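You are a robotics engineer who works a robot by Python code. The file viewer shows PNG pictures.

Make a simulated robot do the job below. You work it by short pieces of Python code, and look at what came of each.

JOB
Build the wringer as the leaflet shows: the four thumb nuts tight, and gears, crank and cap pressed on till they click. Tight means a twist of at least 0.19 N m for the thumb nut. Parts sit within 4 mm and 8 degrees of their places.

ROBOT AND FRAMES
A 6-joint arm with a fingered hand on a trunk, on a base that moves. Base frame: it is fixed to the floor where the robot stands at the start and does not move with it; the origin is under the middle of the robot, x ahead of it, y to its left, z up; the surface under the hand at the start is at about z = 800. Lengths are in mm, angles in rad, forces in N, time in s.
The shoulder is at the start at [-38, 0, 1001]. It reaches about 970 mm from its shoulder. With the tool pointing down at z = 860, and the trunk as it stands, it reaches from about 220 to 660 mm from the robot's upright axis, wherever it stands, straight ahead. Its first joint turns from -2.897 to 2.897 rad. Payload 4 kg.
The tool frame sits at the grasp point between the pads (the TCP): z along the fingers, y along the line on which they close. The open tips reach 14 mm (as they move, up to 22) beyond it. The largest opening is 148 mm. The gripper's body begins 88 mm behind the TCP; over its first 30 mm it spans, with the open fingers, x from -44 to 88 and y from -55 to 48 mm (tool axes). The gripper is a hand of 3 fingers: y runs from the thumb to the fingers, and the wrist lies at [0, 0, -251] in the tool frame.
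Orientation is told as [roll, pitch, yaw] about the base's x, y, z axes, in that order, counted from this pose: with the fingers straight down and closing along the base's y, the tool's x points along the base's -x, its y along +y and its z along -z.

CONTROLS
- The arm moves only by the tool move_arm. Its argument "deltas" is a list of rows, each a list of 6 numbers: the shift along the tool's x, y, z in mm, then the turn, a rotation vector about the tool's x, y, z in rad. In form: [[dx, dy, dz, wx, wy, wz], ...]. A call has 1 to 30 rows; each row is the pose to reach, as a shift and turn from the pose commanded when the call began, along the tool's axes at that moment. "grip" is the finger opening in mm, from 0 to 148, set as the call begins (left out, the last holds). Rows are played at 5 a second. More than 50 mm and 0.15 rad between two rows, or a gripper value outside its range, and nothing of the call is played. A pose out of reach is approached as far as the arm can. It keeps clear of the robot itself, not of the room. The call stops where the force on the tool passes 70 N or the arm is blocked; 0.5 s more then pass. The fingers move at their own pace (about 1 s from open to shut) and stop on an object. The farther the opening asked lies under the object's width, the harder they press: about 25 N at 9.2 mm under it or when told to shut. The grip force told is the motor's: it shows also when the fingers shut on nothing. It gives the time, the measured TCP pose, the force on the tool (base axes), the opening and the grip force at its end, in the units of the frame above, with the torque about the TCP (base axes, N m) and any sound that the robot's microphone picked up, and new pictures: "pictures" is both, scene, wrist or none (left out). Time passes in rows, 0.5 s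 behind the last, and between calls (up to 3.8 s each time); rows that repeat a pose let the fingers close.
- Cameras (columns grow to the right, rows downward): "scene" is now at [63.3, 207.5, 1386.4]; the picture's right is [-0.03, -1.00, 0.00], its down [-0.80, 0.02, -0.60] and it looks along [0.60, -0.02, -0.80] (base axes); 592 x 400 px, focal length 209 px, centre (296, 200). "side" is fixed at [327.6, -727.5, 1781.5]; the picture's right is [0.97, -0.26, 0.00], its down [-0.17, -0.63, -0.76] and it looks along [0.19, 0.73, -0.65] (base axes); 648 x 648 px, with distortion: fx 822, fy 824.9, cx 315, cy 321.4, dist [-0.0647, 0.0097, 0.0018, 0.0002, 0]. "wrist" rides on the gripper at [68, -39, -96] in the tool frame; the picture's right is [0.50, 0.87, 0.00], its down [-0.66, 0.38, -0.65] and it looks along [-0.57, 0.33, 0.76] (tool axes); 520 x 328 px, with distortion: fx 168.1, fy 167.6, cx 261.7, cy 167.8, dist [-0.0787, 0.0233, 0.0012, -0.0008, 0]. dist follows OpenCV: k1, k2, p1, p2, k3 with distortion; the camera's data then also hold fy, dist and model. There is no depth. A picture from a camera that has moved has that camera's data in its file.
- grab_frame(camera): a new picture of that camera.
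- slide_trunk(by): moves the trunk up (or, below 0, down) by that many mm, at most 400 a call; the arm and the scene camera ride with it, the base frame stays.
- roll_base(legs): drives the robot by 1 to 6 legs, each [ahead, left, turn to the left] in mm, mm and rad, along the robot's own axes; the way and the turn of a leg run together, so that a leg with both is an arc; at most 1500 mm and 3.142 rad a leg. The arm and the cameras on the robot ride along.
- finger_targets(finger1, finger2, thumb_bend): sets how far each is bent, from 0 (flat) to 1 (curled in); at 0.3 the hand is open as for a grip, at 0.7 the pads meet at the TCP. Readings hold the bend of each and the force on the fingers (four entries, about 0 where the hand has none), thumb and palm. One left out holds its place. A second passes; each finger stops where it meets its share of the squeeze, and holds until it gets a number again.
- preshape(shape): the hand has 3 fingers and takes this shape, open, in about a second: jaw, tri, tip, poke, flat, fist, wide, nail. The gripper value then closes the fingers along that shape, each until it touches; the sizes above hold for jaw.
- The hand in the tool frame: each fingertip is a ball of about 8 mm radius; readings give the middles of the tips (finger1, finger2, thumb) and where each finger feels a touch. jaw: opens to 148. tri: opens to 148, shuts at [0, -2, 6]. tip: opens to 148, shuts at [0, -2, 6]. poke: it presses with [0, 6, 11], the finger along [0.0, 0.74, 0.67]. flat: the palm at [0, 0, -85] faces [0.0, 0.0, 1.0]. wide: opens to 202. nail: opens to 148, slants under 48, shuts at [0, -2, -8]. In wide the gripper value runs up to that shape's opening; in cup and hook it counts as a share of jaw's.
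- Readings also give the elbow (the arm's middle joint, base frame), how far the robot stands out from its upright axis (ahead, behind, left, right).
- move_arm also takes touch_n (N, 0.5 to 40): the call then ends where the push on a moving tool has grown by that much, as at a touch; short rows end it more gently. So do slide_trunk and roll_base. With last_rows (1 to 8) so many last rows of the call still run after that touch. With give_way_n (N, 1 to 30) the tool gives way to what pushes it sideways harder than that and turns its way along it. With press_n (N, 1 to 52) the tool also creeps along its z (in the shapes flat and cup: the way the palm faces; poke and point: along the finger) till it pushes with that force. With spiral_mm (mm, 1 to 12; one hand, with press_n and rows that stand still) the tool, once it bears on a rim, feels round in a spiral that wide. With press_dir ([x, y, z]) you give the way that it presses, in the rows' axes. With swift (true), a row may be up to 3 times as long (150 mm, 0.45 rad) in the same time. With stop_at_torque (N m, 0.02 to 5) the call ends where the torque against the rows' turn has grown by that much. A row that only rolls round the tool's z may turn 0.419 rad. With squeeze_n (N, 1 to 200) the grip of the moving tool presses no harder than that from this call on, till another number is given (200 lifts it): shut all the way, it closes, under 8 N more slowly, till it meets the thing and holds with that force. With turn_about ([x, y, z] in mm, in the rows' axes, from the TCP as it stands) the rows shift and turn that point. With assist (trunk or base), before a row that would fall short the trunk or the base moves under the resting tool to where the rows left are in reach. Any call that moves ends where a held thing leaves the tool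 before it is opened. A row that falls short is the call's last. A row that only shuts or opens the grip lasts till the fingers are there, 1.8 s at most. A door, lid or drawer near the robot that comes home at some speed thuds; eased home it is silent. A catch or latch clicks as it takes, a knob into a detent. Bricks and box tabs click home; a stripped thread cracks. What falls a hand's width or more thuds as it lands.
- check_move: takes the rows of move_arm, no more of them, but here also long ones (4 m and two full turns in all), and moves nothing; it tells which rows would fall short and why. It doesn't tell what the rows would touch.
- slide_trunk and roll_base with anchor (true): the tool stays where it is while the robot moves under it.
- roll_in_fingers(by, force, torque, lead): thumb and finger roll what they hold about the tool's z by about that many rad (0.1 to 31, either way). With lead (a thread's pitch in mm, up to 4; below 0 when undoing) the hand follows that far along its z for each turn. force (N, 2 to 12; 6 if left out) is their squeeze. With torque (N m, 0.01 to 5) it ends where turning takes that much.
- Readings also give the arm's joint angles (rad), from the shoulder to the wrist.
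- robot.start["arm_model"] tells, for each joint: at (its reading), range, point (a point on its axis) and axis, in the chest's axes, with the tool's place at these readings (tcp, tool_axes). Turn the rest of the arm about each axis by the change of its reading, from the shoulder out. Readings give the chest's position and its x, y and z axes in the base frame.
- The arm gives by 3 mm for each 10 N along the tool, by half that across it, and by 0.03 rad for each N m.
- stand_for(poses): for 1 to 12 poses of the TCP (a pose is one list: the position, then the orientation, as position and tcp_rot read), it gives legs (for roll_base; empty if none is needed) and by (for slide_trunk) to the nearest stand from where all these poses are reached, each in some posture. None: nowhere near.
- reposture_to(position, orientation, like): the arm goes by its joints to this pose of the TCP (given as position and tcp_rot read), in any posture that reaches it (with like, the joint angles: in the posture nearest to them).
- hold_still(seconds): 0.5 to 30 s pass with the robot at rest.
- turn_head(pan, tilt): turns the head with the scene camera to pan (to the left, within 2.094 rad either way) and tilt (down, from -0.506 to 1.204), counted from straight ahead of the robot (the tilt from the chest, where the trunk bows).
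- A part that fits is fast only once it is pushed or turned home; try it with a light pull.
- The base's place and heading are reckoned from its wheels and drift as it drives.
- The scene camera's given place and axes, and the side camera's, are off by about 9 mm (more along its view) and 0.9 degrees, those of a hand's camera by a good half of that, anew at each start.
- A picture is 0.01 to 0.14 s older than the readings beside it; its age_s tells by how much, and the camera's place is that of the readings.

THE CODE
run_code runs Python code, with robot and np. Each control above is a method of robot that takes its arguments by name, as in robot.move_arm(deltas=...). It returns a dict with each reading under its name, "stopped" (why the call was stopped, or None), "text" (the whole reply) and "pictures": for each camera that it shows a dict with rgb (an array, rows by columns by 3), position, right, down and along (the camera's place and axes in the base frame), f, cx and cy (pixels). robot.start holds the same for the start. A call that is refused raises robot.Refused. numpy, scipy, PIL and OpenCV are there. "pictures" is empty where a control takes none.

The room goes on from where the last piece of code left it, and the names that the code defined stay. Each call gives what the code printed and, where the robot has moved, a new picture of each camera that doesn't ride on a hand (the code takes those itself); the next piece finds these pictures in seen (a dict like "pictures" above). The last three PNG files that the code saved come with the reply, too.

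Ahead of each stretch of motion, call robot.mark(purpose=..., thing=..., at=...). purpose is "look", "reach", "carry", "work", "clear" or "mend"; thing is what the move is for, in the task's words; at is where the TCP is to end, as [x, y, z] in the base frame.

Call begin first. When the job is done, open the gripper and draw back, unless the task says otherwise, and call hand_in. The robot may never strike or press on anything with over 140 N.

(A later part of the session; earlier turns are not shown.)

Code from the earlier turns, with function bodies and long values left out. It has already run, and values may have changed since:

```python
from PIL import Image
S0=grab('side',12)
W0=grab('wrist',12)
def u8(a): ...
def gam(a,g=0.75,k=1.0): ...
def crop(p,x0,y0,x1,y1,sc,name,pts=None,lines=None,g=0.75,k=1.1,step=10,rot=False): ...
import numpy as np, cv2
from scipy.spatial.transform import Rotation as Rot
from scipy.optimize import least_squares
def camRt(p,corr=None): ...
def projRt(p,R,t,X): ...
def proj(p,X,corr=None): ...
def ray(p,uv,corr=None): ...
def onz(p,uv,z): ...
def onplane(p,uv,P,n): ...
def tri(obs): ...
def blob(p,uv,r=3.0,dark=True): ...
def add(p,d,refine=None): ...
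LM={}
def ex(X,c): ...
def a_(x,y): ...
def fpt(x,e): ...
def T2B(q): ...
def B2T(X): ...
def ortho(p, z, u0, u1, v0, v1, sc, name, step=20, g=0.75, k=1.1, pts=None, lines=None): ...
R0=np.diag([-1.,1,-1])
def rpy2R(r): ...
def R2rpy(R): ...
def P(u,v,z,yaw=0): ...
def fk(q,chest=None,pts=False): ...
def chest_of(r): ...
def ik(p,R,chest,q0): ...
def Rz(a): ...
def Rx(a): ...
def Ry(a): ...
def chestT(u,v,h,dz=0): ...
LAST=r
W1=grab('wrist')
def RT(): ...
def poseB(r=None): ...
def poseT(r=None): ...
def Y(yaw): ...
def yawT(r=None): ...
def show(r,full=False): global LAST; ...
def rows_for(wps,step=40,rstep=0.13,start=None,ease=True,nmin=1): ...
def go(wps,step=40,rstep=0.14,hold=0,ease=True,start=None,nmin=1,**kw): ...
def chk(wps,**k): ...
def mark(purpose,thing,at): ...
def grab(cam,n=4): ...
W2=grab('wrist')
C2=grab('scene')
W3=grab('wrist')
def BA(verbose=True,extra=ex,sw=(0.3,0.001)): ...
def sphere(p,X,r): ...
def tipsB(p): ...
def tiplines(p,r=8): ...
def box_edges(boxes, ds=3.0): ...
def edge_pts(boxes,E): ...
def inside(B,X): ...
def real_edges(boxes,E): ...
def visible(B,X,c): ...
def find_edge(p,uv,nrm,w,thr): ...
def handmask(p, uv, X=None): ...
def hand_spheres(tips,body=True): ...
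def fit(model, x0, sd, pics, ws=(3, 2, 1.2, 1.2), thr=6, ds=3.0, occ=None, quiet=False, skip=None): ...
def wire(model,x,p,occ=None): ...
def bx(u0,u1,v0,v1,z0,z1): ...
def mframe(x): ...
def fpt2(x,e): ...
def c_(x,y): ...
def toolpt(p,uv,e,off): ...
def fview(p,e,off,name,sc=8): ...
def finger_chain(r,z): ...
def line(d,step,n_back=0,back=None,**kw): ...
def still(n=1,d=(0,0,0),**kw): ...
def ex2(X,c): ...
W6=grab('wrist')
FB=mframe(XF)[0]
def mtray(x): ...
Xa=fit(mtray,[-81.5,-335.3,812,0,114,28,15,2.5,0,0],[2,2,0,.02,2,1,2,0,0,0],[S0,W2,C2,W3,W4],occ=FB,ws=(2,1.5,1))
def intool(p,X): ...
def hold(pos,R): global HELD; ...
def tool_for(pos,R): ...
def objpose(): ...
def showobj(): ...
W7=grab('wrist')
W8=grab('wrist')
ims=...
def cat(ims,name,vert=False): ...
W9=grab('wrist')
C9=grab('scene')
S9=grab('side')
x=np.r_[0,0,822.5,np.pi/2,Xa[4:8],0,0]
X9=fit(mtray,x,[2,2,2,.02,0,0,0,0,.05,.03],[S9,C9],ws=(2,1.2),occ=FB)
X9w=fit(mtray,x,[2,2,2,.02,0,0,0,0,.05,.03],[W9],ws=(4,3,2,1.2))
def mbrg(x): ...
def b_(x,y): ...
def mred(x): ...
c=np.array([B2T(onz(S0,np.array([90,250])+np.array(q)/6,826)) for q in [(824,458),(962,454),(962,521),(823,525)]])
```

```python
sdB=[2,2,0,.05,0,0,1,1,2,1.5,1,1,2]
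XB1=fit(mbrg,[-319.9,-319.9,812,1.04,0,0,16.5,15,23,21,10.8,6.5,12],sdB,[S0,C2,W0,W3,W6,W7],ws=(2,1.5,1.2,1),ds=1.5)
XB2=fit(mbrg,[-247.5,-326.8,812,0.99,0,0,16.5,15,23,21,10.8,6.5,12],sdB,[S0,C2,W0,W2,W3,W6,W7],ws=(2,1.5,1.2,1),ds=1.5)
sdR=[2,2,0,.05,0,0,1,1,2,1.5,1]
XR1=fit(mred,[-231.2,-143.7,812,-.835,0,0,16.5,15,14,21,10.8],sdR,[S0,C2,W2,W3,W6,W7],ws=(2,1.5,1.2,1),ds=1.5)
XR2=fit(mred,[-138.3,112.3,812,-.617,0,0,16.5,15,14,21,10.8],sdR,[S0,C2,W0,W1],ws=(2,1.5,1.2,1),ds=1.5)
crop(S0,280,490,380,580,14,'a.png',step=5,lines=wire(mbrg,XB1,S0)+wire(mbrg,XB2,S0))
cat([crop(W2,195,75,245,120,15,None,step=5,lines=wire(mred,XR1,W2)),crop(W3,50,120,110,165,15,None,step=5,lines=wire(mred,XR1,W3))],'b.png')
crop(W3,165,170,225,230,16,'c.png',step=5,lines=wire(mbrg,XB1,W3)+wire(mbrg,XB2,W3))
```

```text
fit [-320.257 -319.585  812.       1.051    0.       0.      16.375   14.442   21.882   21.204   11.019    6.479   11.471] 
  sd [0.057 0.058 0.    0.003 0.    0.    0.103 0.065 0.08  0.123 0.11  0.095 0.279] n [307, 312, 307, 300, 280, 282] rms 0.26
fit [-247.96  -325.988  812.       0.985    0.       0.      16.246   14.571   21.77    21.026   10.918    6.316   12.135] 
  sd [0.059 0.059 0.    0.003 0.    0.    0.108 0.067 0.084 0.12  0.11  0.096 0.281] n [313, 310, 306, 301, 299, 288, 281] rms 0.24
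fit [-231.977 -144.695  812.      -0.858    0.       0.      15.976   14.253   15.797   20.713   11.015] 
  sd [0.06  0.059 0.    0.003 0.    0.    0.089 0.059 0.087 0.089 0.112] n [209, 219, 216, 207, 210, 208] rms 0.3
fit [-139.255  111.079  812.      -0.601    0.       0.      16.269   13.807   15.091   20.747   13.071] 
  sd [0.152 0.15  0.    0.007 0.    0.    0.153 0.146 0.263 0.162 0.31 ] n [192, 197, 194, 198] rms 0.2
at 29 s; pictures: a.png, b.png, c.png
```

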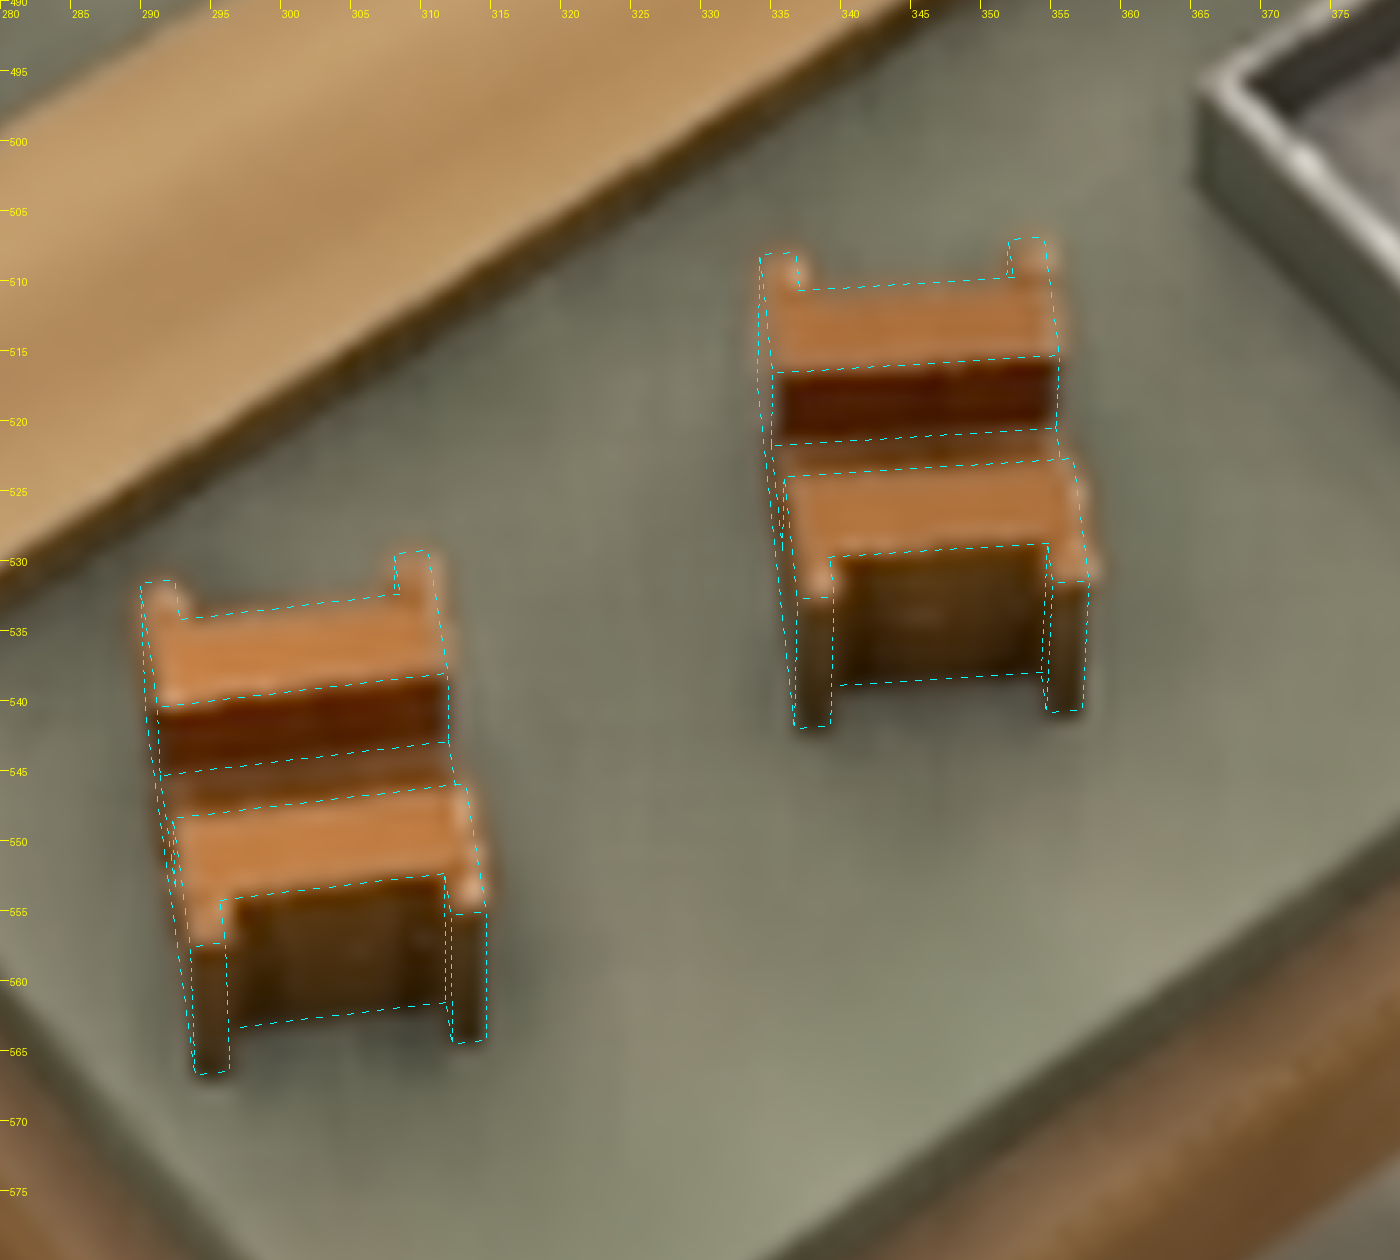

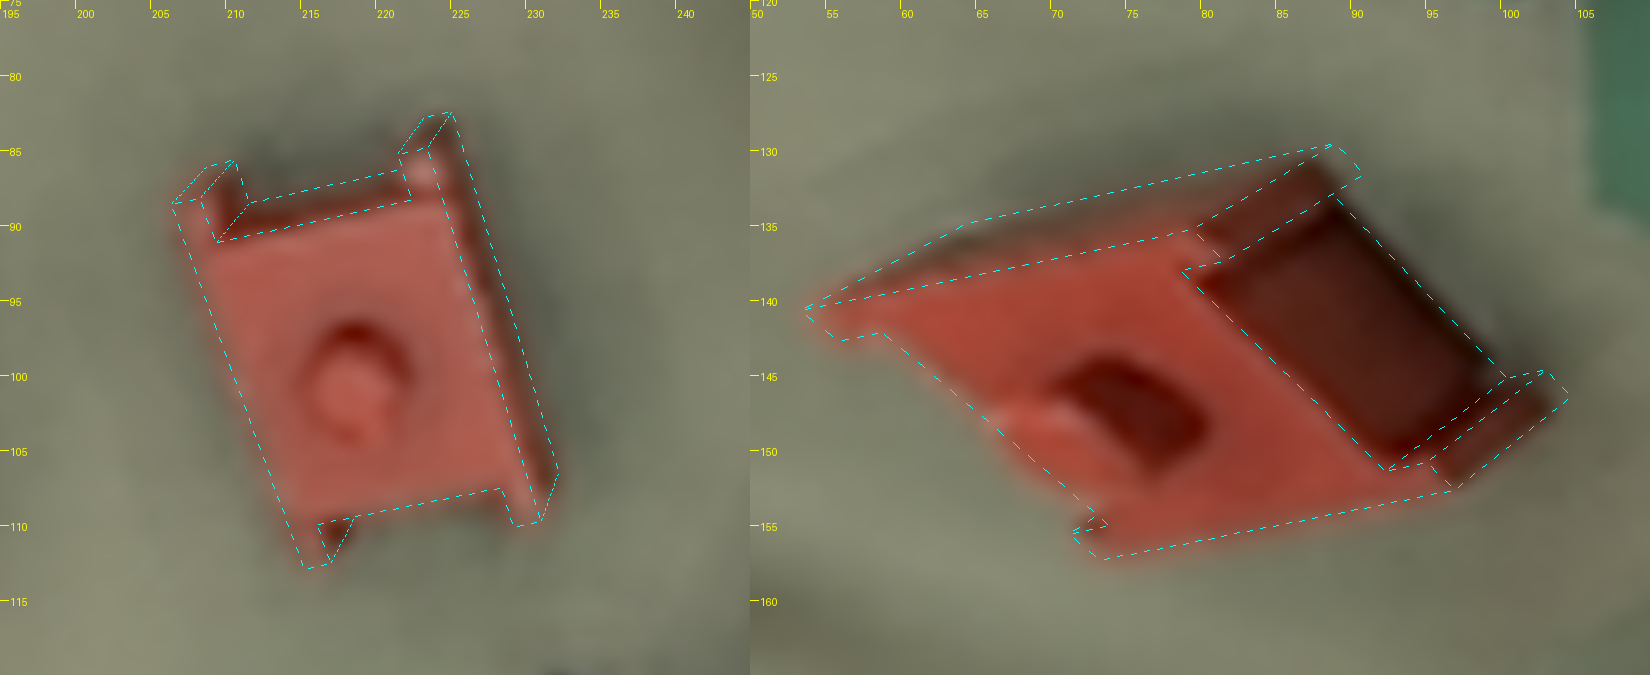

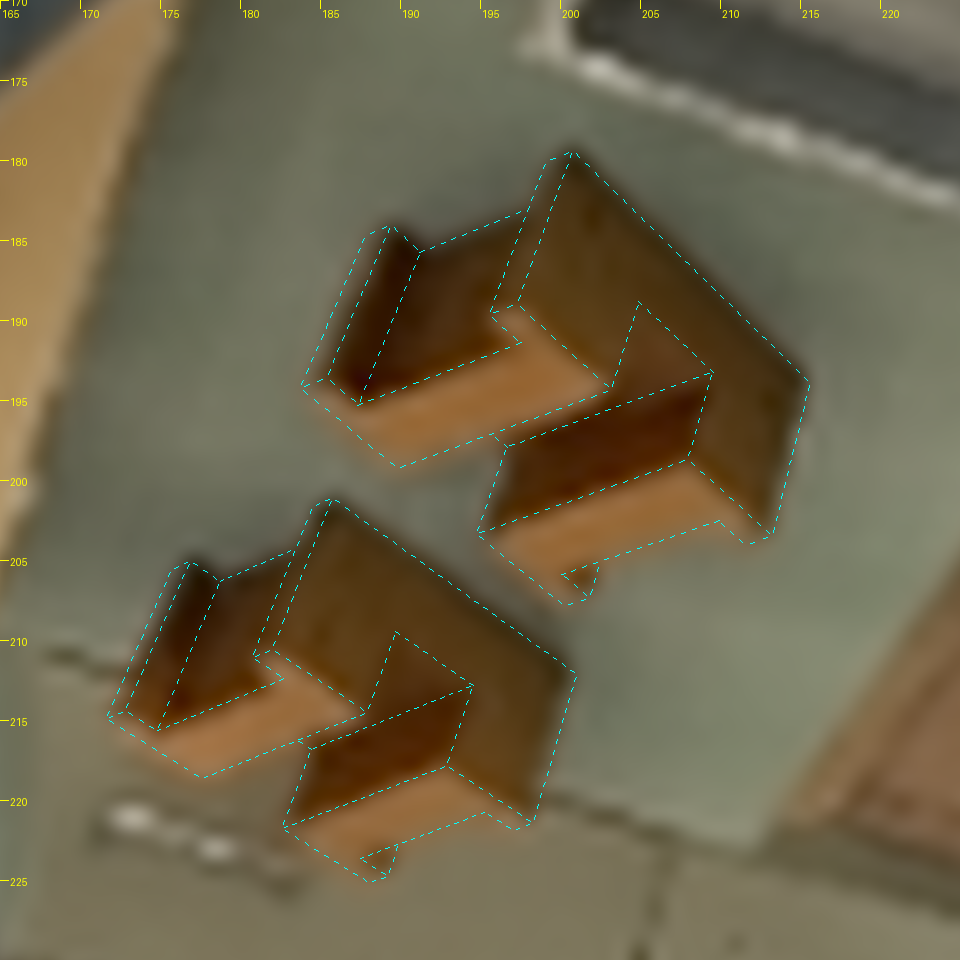

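```python
CMD=poseT()
def play(rows,blend=0.4,**kw):
    global CMD
    rows=np.array(rows,float); assert len(rows)<=30,len(rows)
    r=robot.move_arm(deltas=rows.round(4).tolist(),**kw); show(r)
    p,R=CMD; p=p+R@rows[-1,:3]; R=R@Rot.from_rotvec(rows[-1,3:]).as_matrix(); pm,Rm=poseT()
    if r['stopped'] or 'press_n' in kw or 'give_way_n' in kw or np.linalg.norm(pm-p)>6: CMD=(pm,Rm)
    else:
        b=blend if np.linalg.norm(r['contact_force'])<6 else 0
        CMD=(p+b*(pm-p),Rot.from_rotvec(b*Rot.from_matrix(Rm@R.T).as_rotvec()).as_matrix()@R)
    return r
def go(wps,step=40,rstep=0.14,hold=0,ease=True,nmin=1,**kw):
    rows=rows_for(wps,step,rstep,CMD,ease,nmin)
    if hold: rows=np.vstack([rows]+[rows[-1]]*hold)
    return play(rows,**kw)
def line(d,step,**kw):
    p,R=CMD; d=np.array(d,float); n=max(1,int(np.ceil(np.linalg.norm(d)/step)))
    return play([np.r_[R.T@d*(i+1)/n,0,0,0] for i in range(n)],**kw)
def still(n=1,d=(0,0,0),**kw):
    return play([np.r_[CMD[1].T@np.array(d,float),0,0,0]]*n,**kw)
def bend(r): return float(0.3+(82-r)/185)
def fingers(rf=None,rt=None):
    kw={}
    if rf is not None: kw.update(finger1=bend(rf),finger2=bend(rf))
    if rt is not None: kw.update(thumb_bend=bend(rt))
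    return show(robot.finger_targets(**kw))
def reloc(p,models,sd=(0.8,0.003),ws=(3,2,1.2,1.2),occ=None,thr=6,ds=3.,skip=None):
    a=np.zeros(6); SW=np.array([sd[0]]*3+[sd[1]]*3); p['adj']=a
    B=np.vstack([np.array(m) for m in [FB]]) if occ is None else np.array(occ)
    Xs=[];Ds=[]
    for (Bm,R,t) in models:
        E=real_edges(Bm,box_edges(Bm,ds)); X,D=edge_pts(Bm,E); Rc,tc=camRt(p)
        v=visible(Bm,X,R.T@(B2T(tc)-t)); Xs.append(X[v]@R.T+t); Ds.append(D[v]@R.T)
    XT=np.vstack(Xs); D=np.vstack(Ds); XB=T2B(XT); Rc,tc=camRt(p); dep=(XB-tc)@Rc
    vis=visible(B,XT,B2T(tc))&(dep[:,2]>20)&(np.hypot(dep[:,0],dep[:,1])<2.0*dep[:,2])
    uv=proj(p,XB); h,wd=p['rgb'].shape[:2]; vis&=(uv[:,0]>4)&(uv[:,0]<wd-5)&(uv[:,1]>4)&(uv[:,1]<h-5)&~handmask(p,uv,XB)
    if skip is not None: vis&=~skip(XT)
    XT=XT[vis];D=D[vis];XB=XB[vis]
    for w in ws:
        uv=proj(p,XB); tg=proj(p,T2B(XT+D*.1))-uv; ln=np.linalg.norm(tg,axis=1); tg/=ln[:,None]+1e-12; nr=np.c_[-tg[:,1],tg[:,0]]
        q,ok,g=find_edge(p,uv,nr,w,thr); wt=np.sqrt(np.clip(ln*10*ds/2,0,1))*np.clip(g/20,0.3,1)*ok
        def f(y):
            p['adj']=y*SW; return np.r_[((proj(p,XB)-q)*nr).sum(1)*wt/.4,y*3]
        r=least_squares(f,a/SW,loss='soft_l1'); a=r.x*SW; p['adj']=a
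    pp,RR=p.setdefault('tcp0',p['tcp']); c=np.array(p['position']); Ra=Rot.from_rotvec(a[3:]).as_matrix()
    p['tcp']=(c+a[:3]+Ra@(pp-c),Ra@RR)
    print('reloc n',int(ok.sum()),'rms',round(float(np.sqrt(np.mean(r.fun**2))*.4),2),'dTCP',(RT().T@(p['tcp'][0]-pp)).round(2),'drot',(RT().T@a[3:]).round(4))
    return a
def tcpT(p): return B2T(p['tcp'][0]),RT().T@p['tcp'][1]
def blockgrasp(X,z,yc=-17.0):
    yaw=(X[3]+np.pi/2+1.6)%np.pi-np.pi/2-1.6
    if yaw>-0.1: yaw-=np.pi
    R=Y(yaw); return np.array([X[0],X[1],z])-R@[0,yc,0],R
pg,Rg=blockgrasp(XB2,834); print(pg,Rot.from_matrix(Rg@R0.T).as_euler('xyz'))
mark('reach','bearing block',pg)
wa=[([10,0,905],Y(-np.pi/2)),([-120,-30,950],Y(-1.7)),([-215,-260,925],Y(-2.05)),(pg+[0,0,40],Rg)]
chk(wa); go(wa,grip=72)
Wa=grab('wrist'); Ca=grab('scene'); Sa=grab('side')
X9=fit(mtray,np.r_[0,0,824,np.pi/2,Xa[4:8],0,0],[2,2,2,.02,0,0,0,0,.05,.03],[Sa,Ca],ws=(2,1.2),occ=FB)
XB2w=fit(mbrg,XB2,[2,2,1,.05]+[0]*9,[Wa],ws=(4,3,2,1.2),ds=1)
XB1w=fit(mbrg,XB1,[2,2,1,.05]+[0]*9,[Wa],ws=(4,3,2,1.2),ds=1)
crop(Wa,0,0,520,328,3,'a.png',lines=wire(mbrg,XB2w,Wa)+wire(mbrg,XB1w,Wa),step=20)
```

```text
[-233.79205232 -335.38310426  834.        ] [ 0.          0.         -2.15636907]
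15 every row is in reach
fingertips at the last pose, as now bent (base frame): [[597.0, -21.0, 864.0], [580.0, -110.0, 865.0], [512.0, -50.0, 865.0]]
t 32.3 T [-231.7 -335.7  869.1] rpy [-0.009  0.005 -2.153] F [-0.4 -0.5 -0.9] M [-0.01  0.   -0.01] open 72.2 gf 0.0 stop None
   tips [[37.9, 22.3, 5.5], [-37.6, 21.8, 5.4], [-0.1, -43.6, 6.5]] bend [0.51, 0.51, 0.5] ff [0.0, 0.0, 0.0, 0.0, 0.0, 0.1] q [ 0.66  0.1   2.15  0.18  0.75 -0.19]
    joints allow a turn about the tool's z of [3.142, -2.793]
fit [  0.576   0.767 822.711   1.53  113.697  27.876  15.685   2.5     0.012   0.021] 
  sd [0.55  0.407 0.671 0.007 0.    0.    0.    0.    0.005 0.009] n [191, 513] rms 0.34
fit [-249.056 -325.798  810.712    0.982    0.       0.      16.246   14.571   21.77    21.026   10.918    6.316   12.135] 
  sd [0.234 0.822 1.349 0.014 0.    0.    0.    0.    0.    0.    0.    0.    0.   ] n [98] rms 0.23
fit [-319.836 -322.323  811.066    1.052    0.       0.      16.375   14.442   21.882   21.204   11.019    6.479   11.471] 
  sd [0.34  0.207 0.47  0.004 0.    0.    0.    0.    0.    0.    0.    0.    0.   ] n [290] rms 0.21
at 33 s; pictures: scene, side, a.png
```

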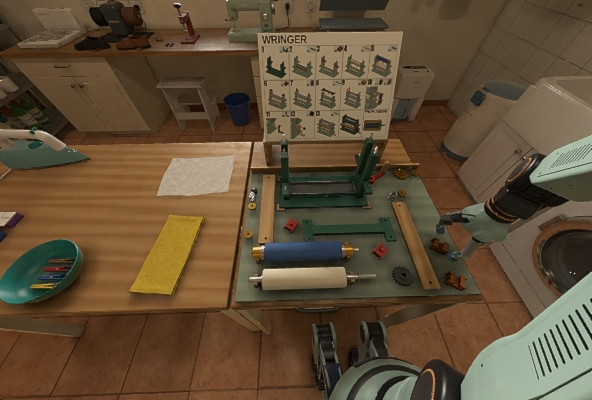

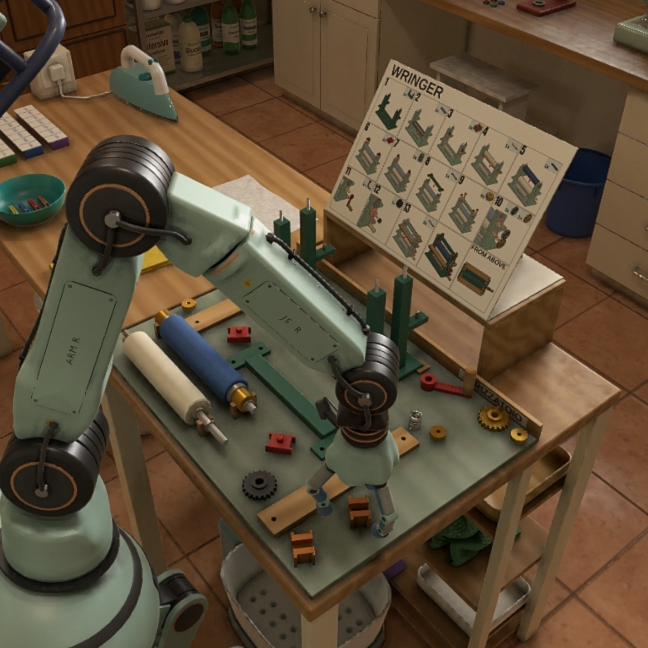

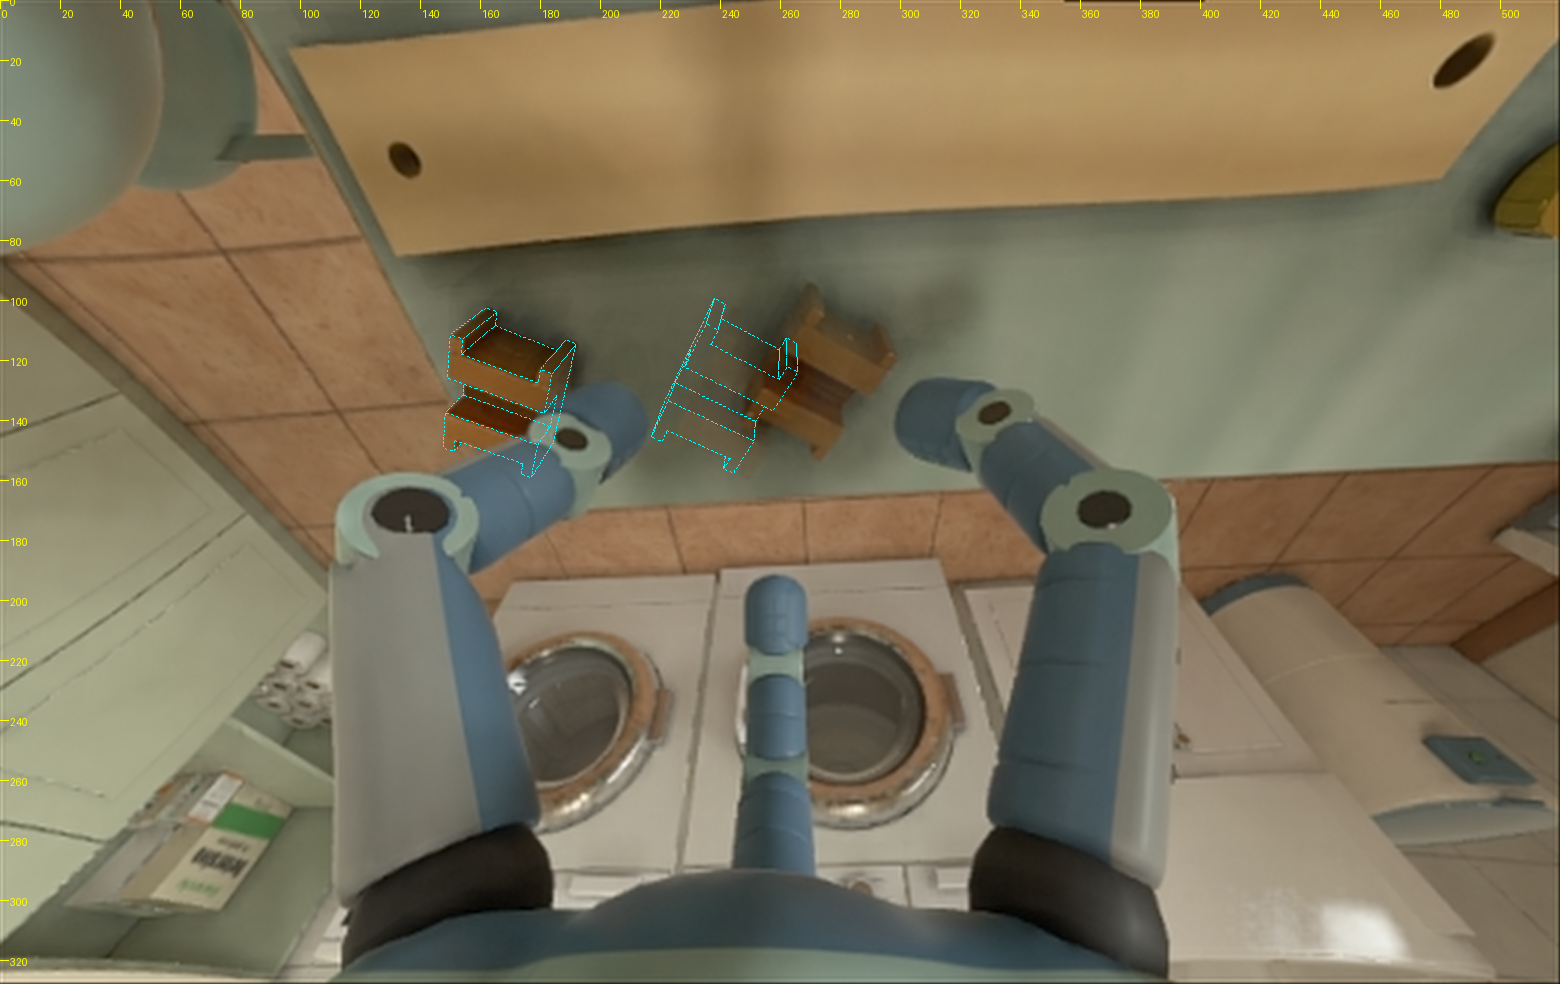

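```python
Sb=grab('side'); Wb=grab('wrist'); Cb=grab('scene')
cat([crop(p,260,450,430,590,5,None,step=10) for p in (S9,Sb)],'a.png')
d=np.abs(Sb['rgb']-S9['rgb']).sum(2); Image.fromarray(u8(d*3)).resize((1296,1296)).save('b.png')
print(LAST['text'])
print(np.abs(Wb['rgb']-Wa['rgb']).mean(), Wa['position'],Wb['position'])
```

```text
time: 32.3
position: [563.5, -59.5, 869.1]
tcp_rot: [-0.009, 0.005, -1.764]
contact_force: [-0.2, -0.6, -0.9]
moment: [-0.01, 0.0, -0.01]
opening: 72.2
grip_force: 0.0
shape: jaw
bend: [0.51, 0.51, 0.5]
finger forces: [0.0, 0.0, 0.0, 0.0, 0.0, 0.1]
fingertips: [[37.9, 22.3, 5.5], [-37.6, 21.8, 5.4], [-0.1, -43.6, 6.5]]
joint angles: [0.66, 0.101, 0.0, 2.15, 0.185, 0.749, -0.192]
elbow: [321.0, 29.1, 1351.7]
joints allow a turn about the tool's z of: [3.142, -2.793]
trunk travel left (down, up): [-150.0, 167.0]
robot x, y, heading: [218.7, 33.3, 0.403]
stands out: [355.0, 316.0, 337.0, 300.0]
chest position: [154.1, 8.1, 1005.9]
chest axes: [[0.9015, 0.3859, -0.196], [-0.3935, 0.9193, -0.0001], [0.1802, 0.0772, 0.9806]]
head pan, tilt: [-0.03, 0.929]
2.6981864 [537.3  11.7 965.8] [537.4  11.7 965.8]
at 33 s; pictures: a.png, b.png
```

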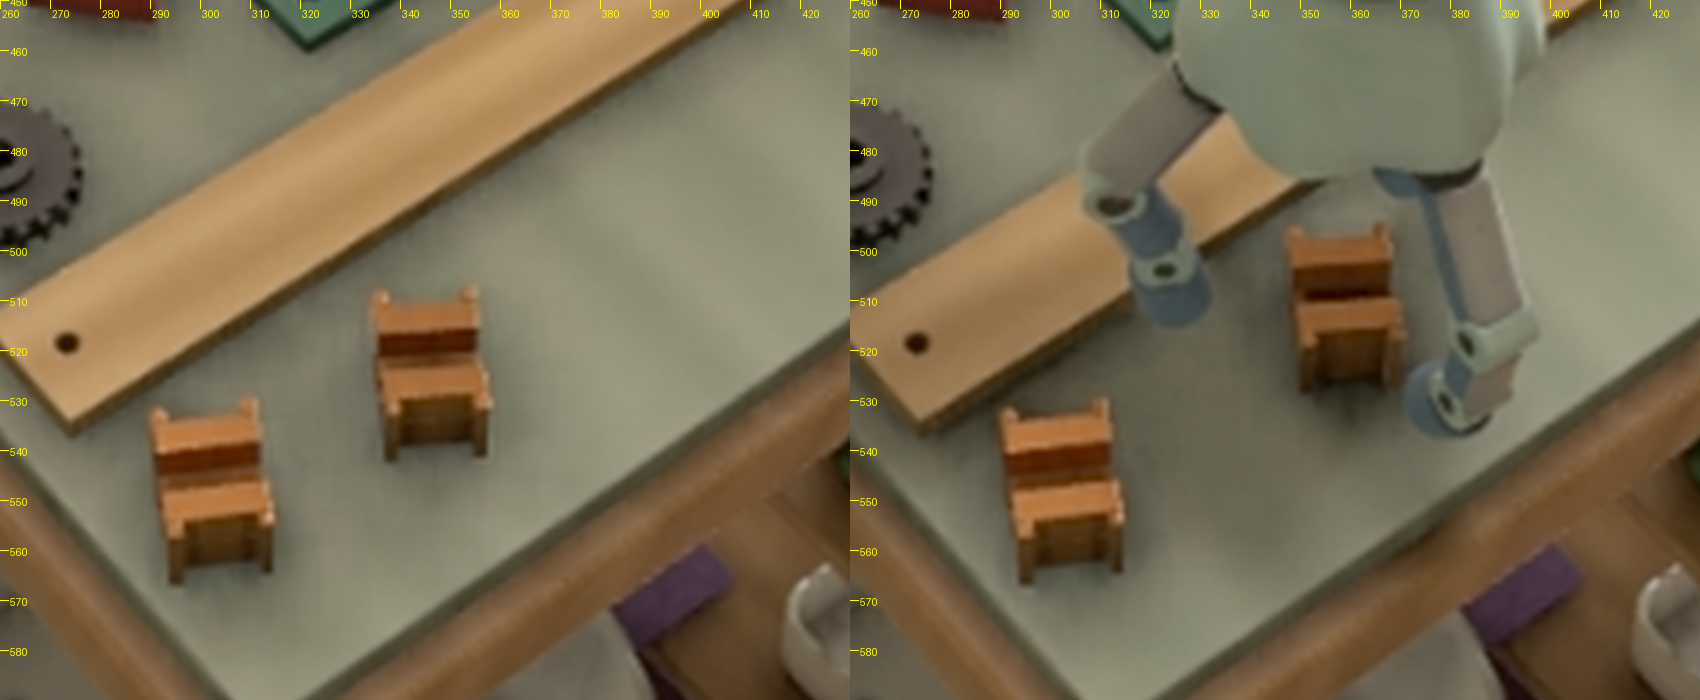

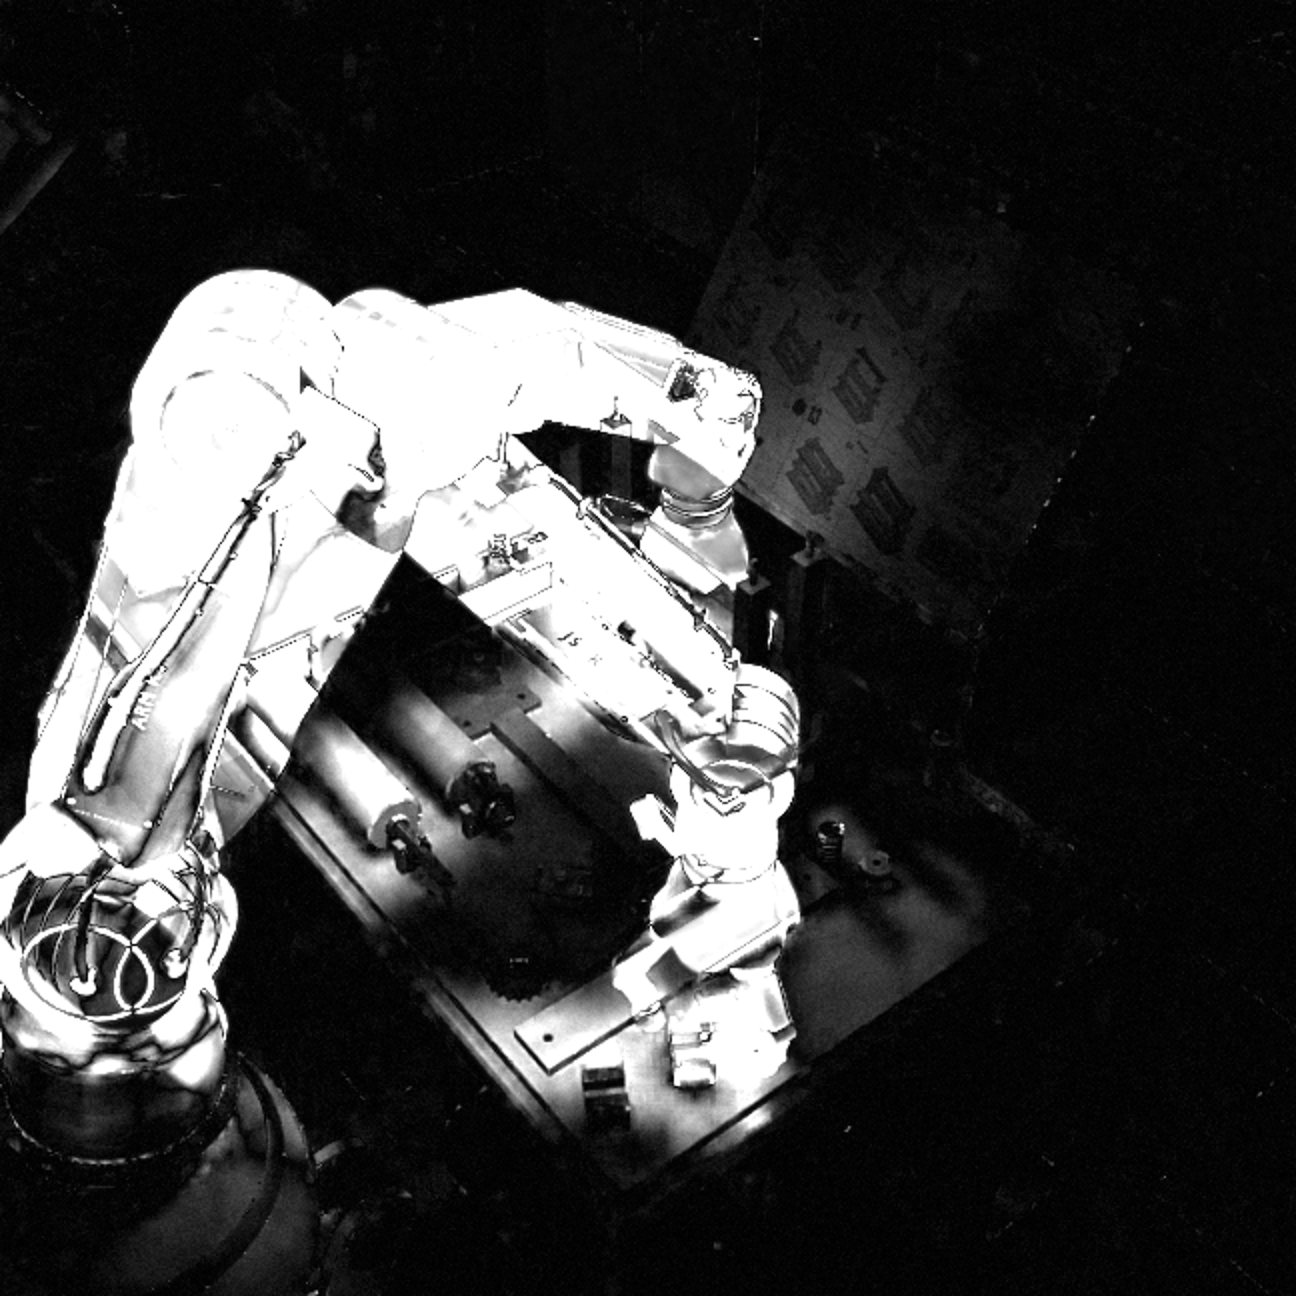

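```python
c=B2T(onz(Sb,np.array([260+(1345-850)/5,450+290/5]),834)); print(c)
x=XB2.copy(); x[:2]=c[:2]
XB2=fit(mbrg,x,[3,3,0,.05]+[0]*9,[Sb,Cb],ws=(3,2,1.2),ds=1)
XB2w=fit(mbrg,XB2,[3,3,1,.05]+[0]*9,[Wb],ws=(5,3,2,1.2),ds=1,thr=4)
for k,uv in dict(bRn=(404/3,160/3),bRf=(1463/3,61/3)).items():
    print(k,(B2T(onz(Wb,uv,LM[k][2]))-B2T(LM[k])).round(1))
crop(Wb,130,80,340,220,7,'a.png',lines=wire(mbrg,XB2w,Wb))
```

```text
[-220.49973566 -321.95824143  834.        ]
fit [-219.203 -319.837  812.       0.978    0.       0.      16.246   14.571   21.77    21.026   10.918    6.316   12.135] 
  sd [0.1   0.103 0.    0.005 0.    0.    0.    0.    0.    0.    0.    0.    0.   ] n [444, 426] rms 0.28
fit [-220.115 -323.14   810.745    0.98     0.       0.      16.246   14.571   21.77    21.026   10.918    6.316   12.135] 
  sd [0.053 0.188 0.367 0.003 0.    0.    0.    0.    0.    0.    0.    0.    0.   ] n [454] rms 0.17
bRn [ 1.2 -2.4  0. ]
bRf [ 1.1 -2.2  0. ]
at 33 s; pictures: a.png
```

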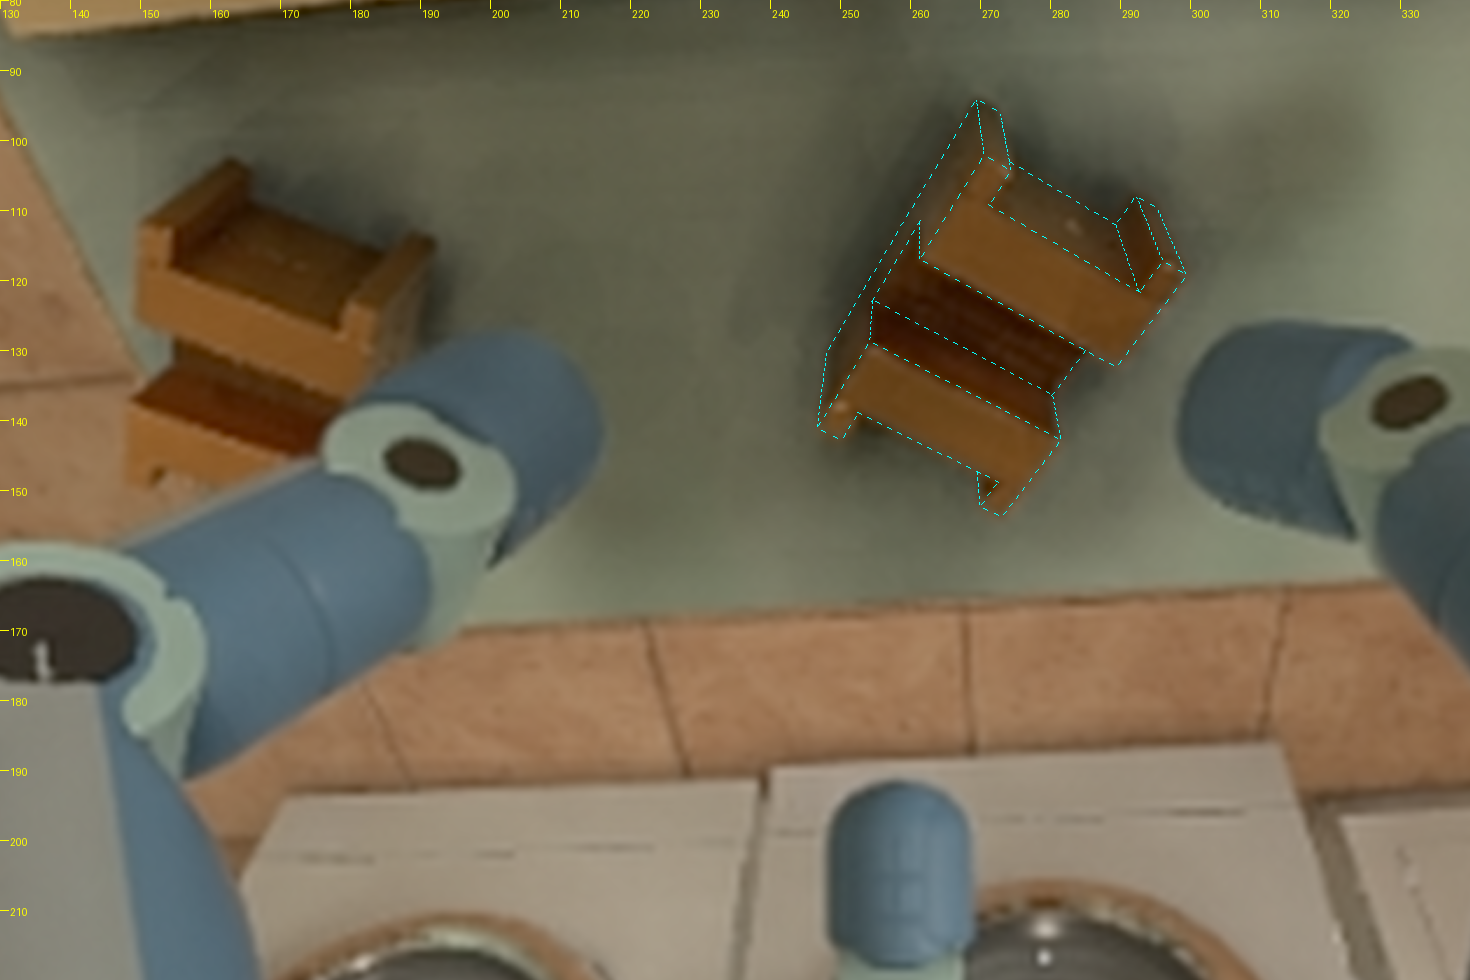

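```python
def rel(p,R,pic):
    pp,RR=tcpT(pic); return CMD[0]+CMD[1]@RR.T@(np.array(p)-pp),CMD[1]@RR.T@R
pg,Rg=blockgrasp(XB2w,XB2w[2]+16.5,yc=-16.7)
mark('reach','bearing block',pg)
fingers(17,46)
go([rel(pg+[0,0,24],Rg,Wb),rel(pg,Rg,Wb)],step=14,squeeze_n=8)
Wc=grab('wrist')
Xc=fit(mbrg,XB2w,[3,3,2,.05]+[0]*9,[Wc],ws=(5,3,2,1.2),ds=1,thr=4); print(intool(Wc,Xc[:3]))
crop(Wc,130,80,380,250,6,'a.png',lines=wire(mbrg,Xc,Wc)+tiplines(Wc))
```

```text
t 33.8 T [-231.3 -335.9  869.3] rpy [-0.008  0.004 -2.153] F [ 0.1 -0.1 -0.1] M [ 0.03 -0.    0.06] open 50.7 gf 0.1 stop None
   tips [[24.5, 14.0, 8.6], [-25.0, 15.4, 8.5], [0.1, -46.9, 5.9]] bend [0.59, 0.58, 0.49] ff [0.0, 0.0, 0.0, 0.0, 0.0, 0.1] q [ 0.66  0.1   2.15  0.18  0.75 -0.19]
    mean force [-0.1, -0.04, -0.26]
t 35.3 T [-203.5 -331.7  840.9] rpy [ 0.019  0.014 -2.16 ] F [ 5.1  3.1 30.9] M [ 0.33 -0.55  0.  ] open 38.9 gf 21.3 stop None
   tips [[10.6, 6.6, 1.7], [-16.0, 8.9, 6.1], [0.1, -46.9, 5.9]] bend [0.69, 0.65, 0.49] ff [42.1, 0.0, 0.0, 0.0, 0.1, 0.0] q [ 0.61  0.19  2.12  0.21  0.66 -0.16]
    touch [[15.4, 7.5, 5.3], None, None]
    joints allow a turn about the tool's z of [3.142, -2.793]
fit [-217.521 -320.776  815.279    1.041    0.       0.      16.246   14.571   21.77    21.026   10.918    6.316   12.135] 
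  sd [0.141 0.696 0.93  0.007 0.    0.    0.    0.    0.    0.    0.    0.    0.   ] n [137] rms 0.28
[  0.90435776 -18.16701471  25.29514313]
at 35 s; pictures: scene, side, a.png
```

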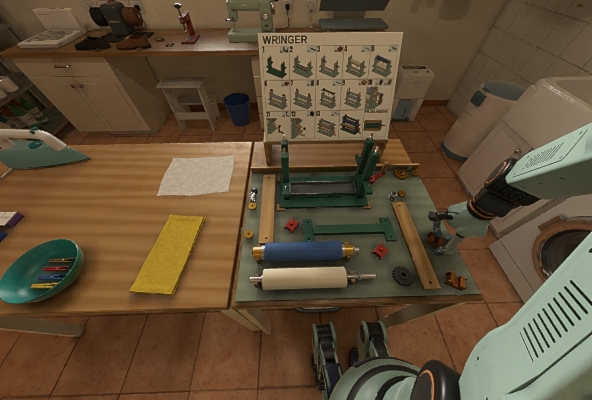

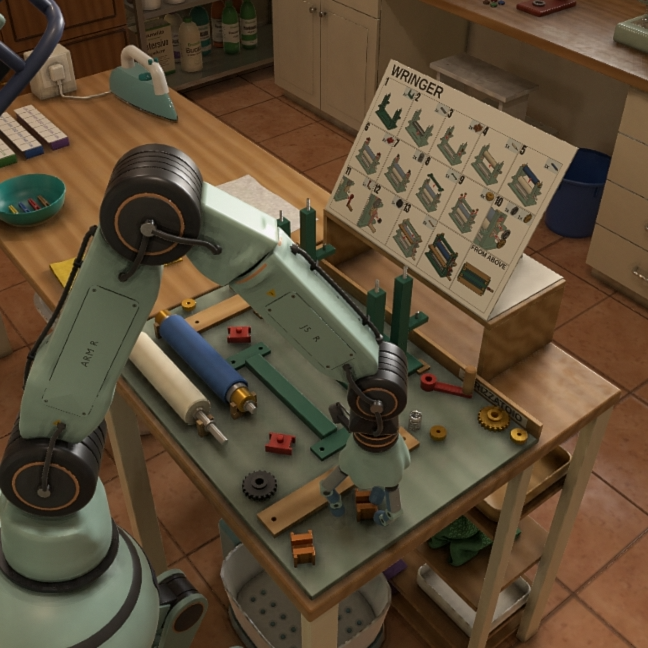

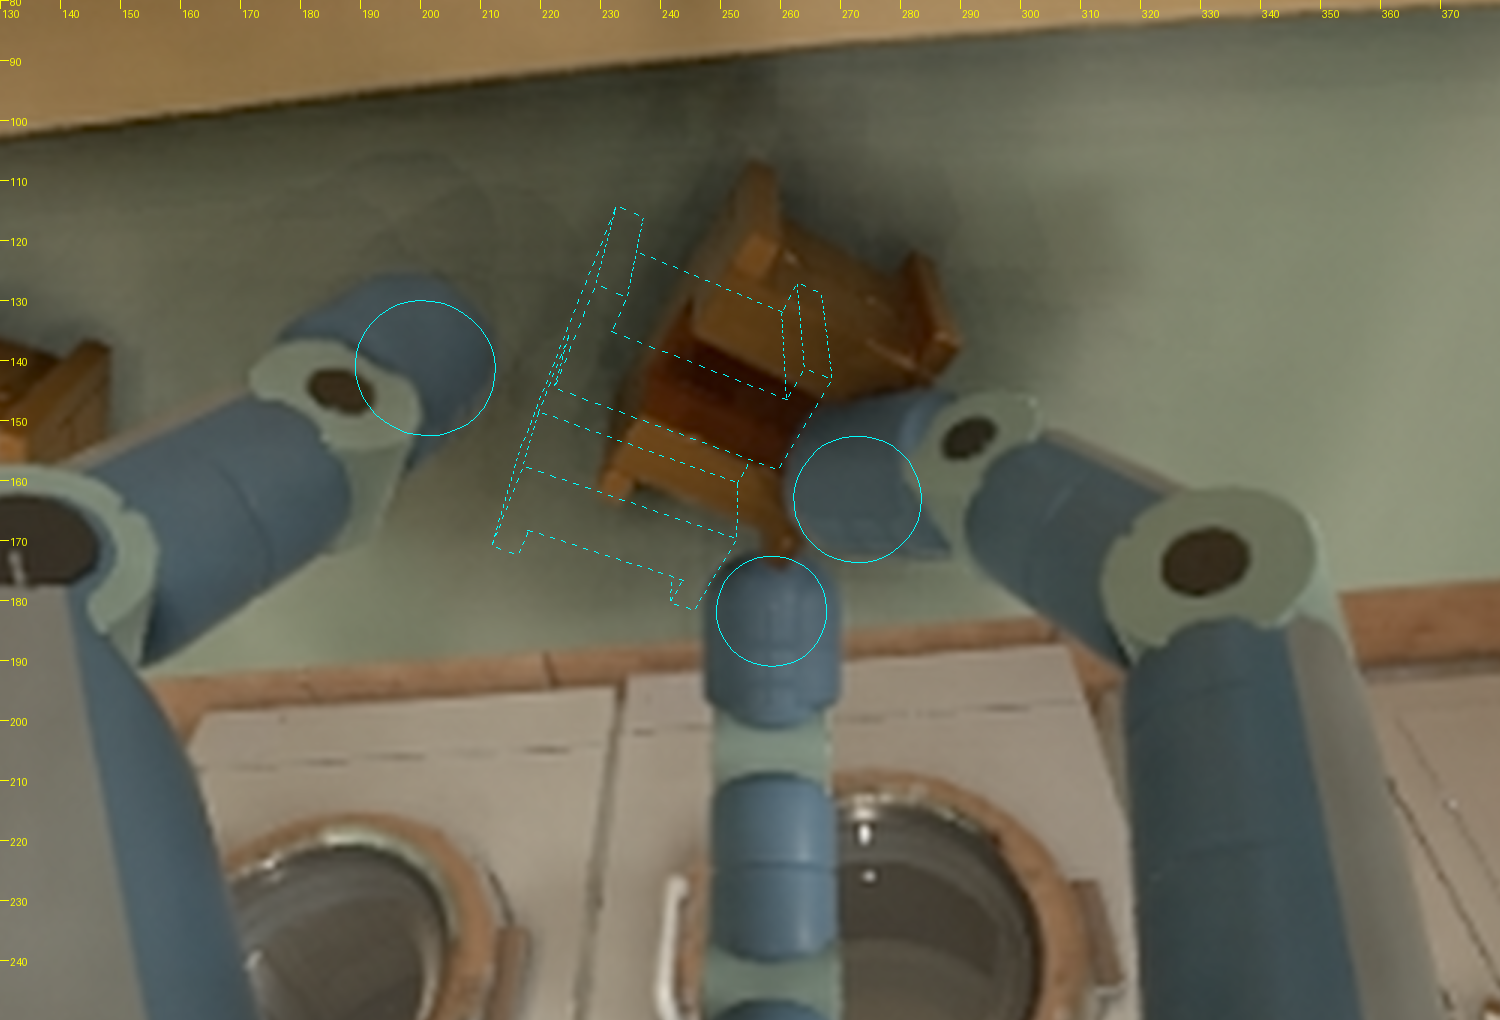

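```python
mark('mend','bearing block',[-203,-332,862])
r=line([0,0,34],12)
CMD=poseT()
Wc=grab('wrist'); Sc=grab('side'); Cc=grab('scene')
x=XB2.copy(); x[:2]+=[7,4]
XB2=fit(mbrg,x,[4,4,0,.1]+[0]*9,[Sc,Cc],ws=(4,3,2,1.2),ds=1)
Xc=fit(mbrg,XB2+np.r_[0,-2,np.zeros(11)],[3,3,1,.1]+[0]*9,[Wc],ws=(6,4,2,1.2),ds=1,thr=4); print(intool(Wc,Xc[:3]))
crop(Wc,130,80,380,250,6,'a.png',lines=wire(mbrg,Xc,Wc)+tiplines(Wc))
```

```text
t 36.3 T [-206.2 -331.9  863.5] rpy [ 0.003  0.    -2.16 ] F [ 0.2 -0.9  0.1] M [ 0.    0.   -0.02] open 40.4 gf 0.0 stop None
   tips [[13.0, 6.9, 4.1], [-15.2, 8.1, 5.7], [0.1, -46.9, 5.9]] bend [0.67, 0.65, 0.49] ff [0.0, 0.0, 0.0, 0.1, 0.0, 0.1] q [ 0.61  0.15  2.1   0.17  0.74 -0.12]
    joints allow a turn about the tool's z of [3.142, -2.793]
fit [-204.517 -314.406  812.       0.944    0.       0.      16.246   14.571   21.77    21.026   10.918    6.316   12.135] 
  sd [0.166 0.149 0.    0.009 0.    0.    0.    0.    0.    0.    0.    0.    0.   ] n [249, 409] rms 0.22
fit [-201.845 -317.452  811.275    0.956    0.       0.      16.246   14.571   21.77    21.026   10.918    6.316   12.135] 
  sd [0.055 0.19  0.355 0.004 0.    0.    0.    0.    0.    0.    0.    0.    0.   ] n [403] rms 0.17
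[14.48781609 -4.56004255 52.21181337]
at 36 s; pictures: scene, side, a.png
```

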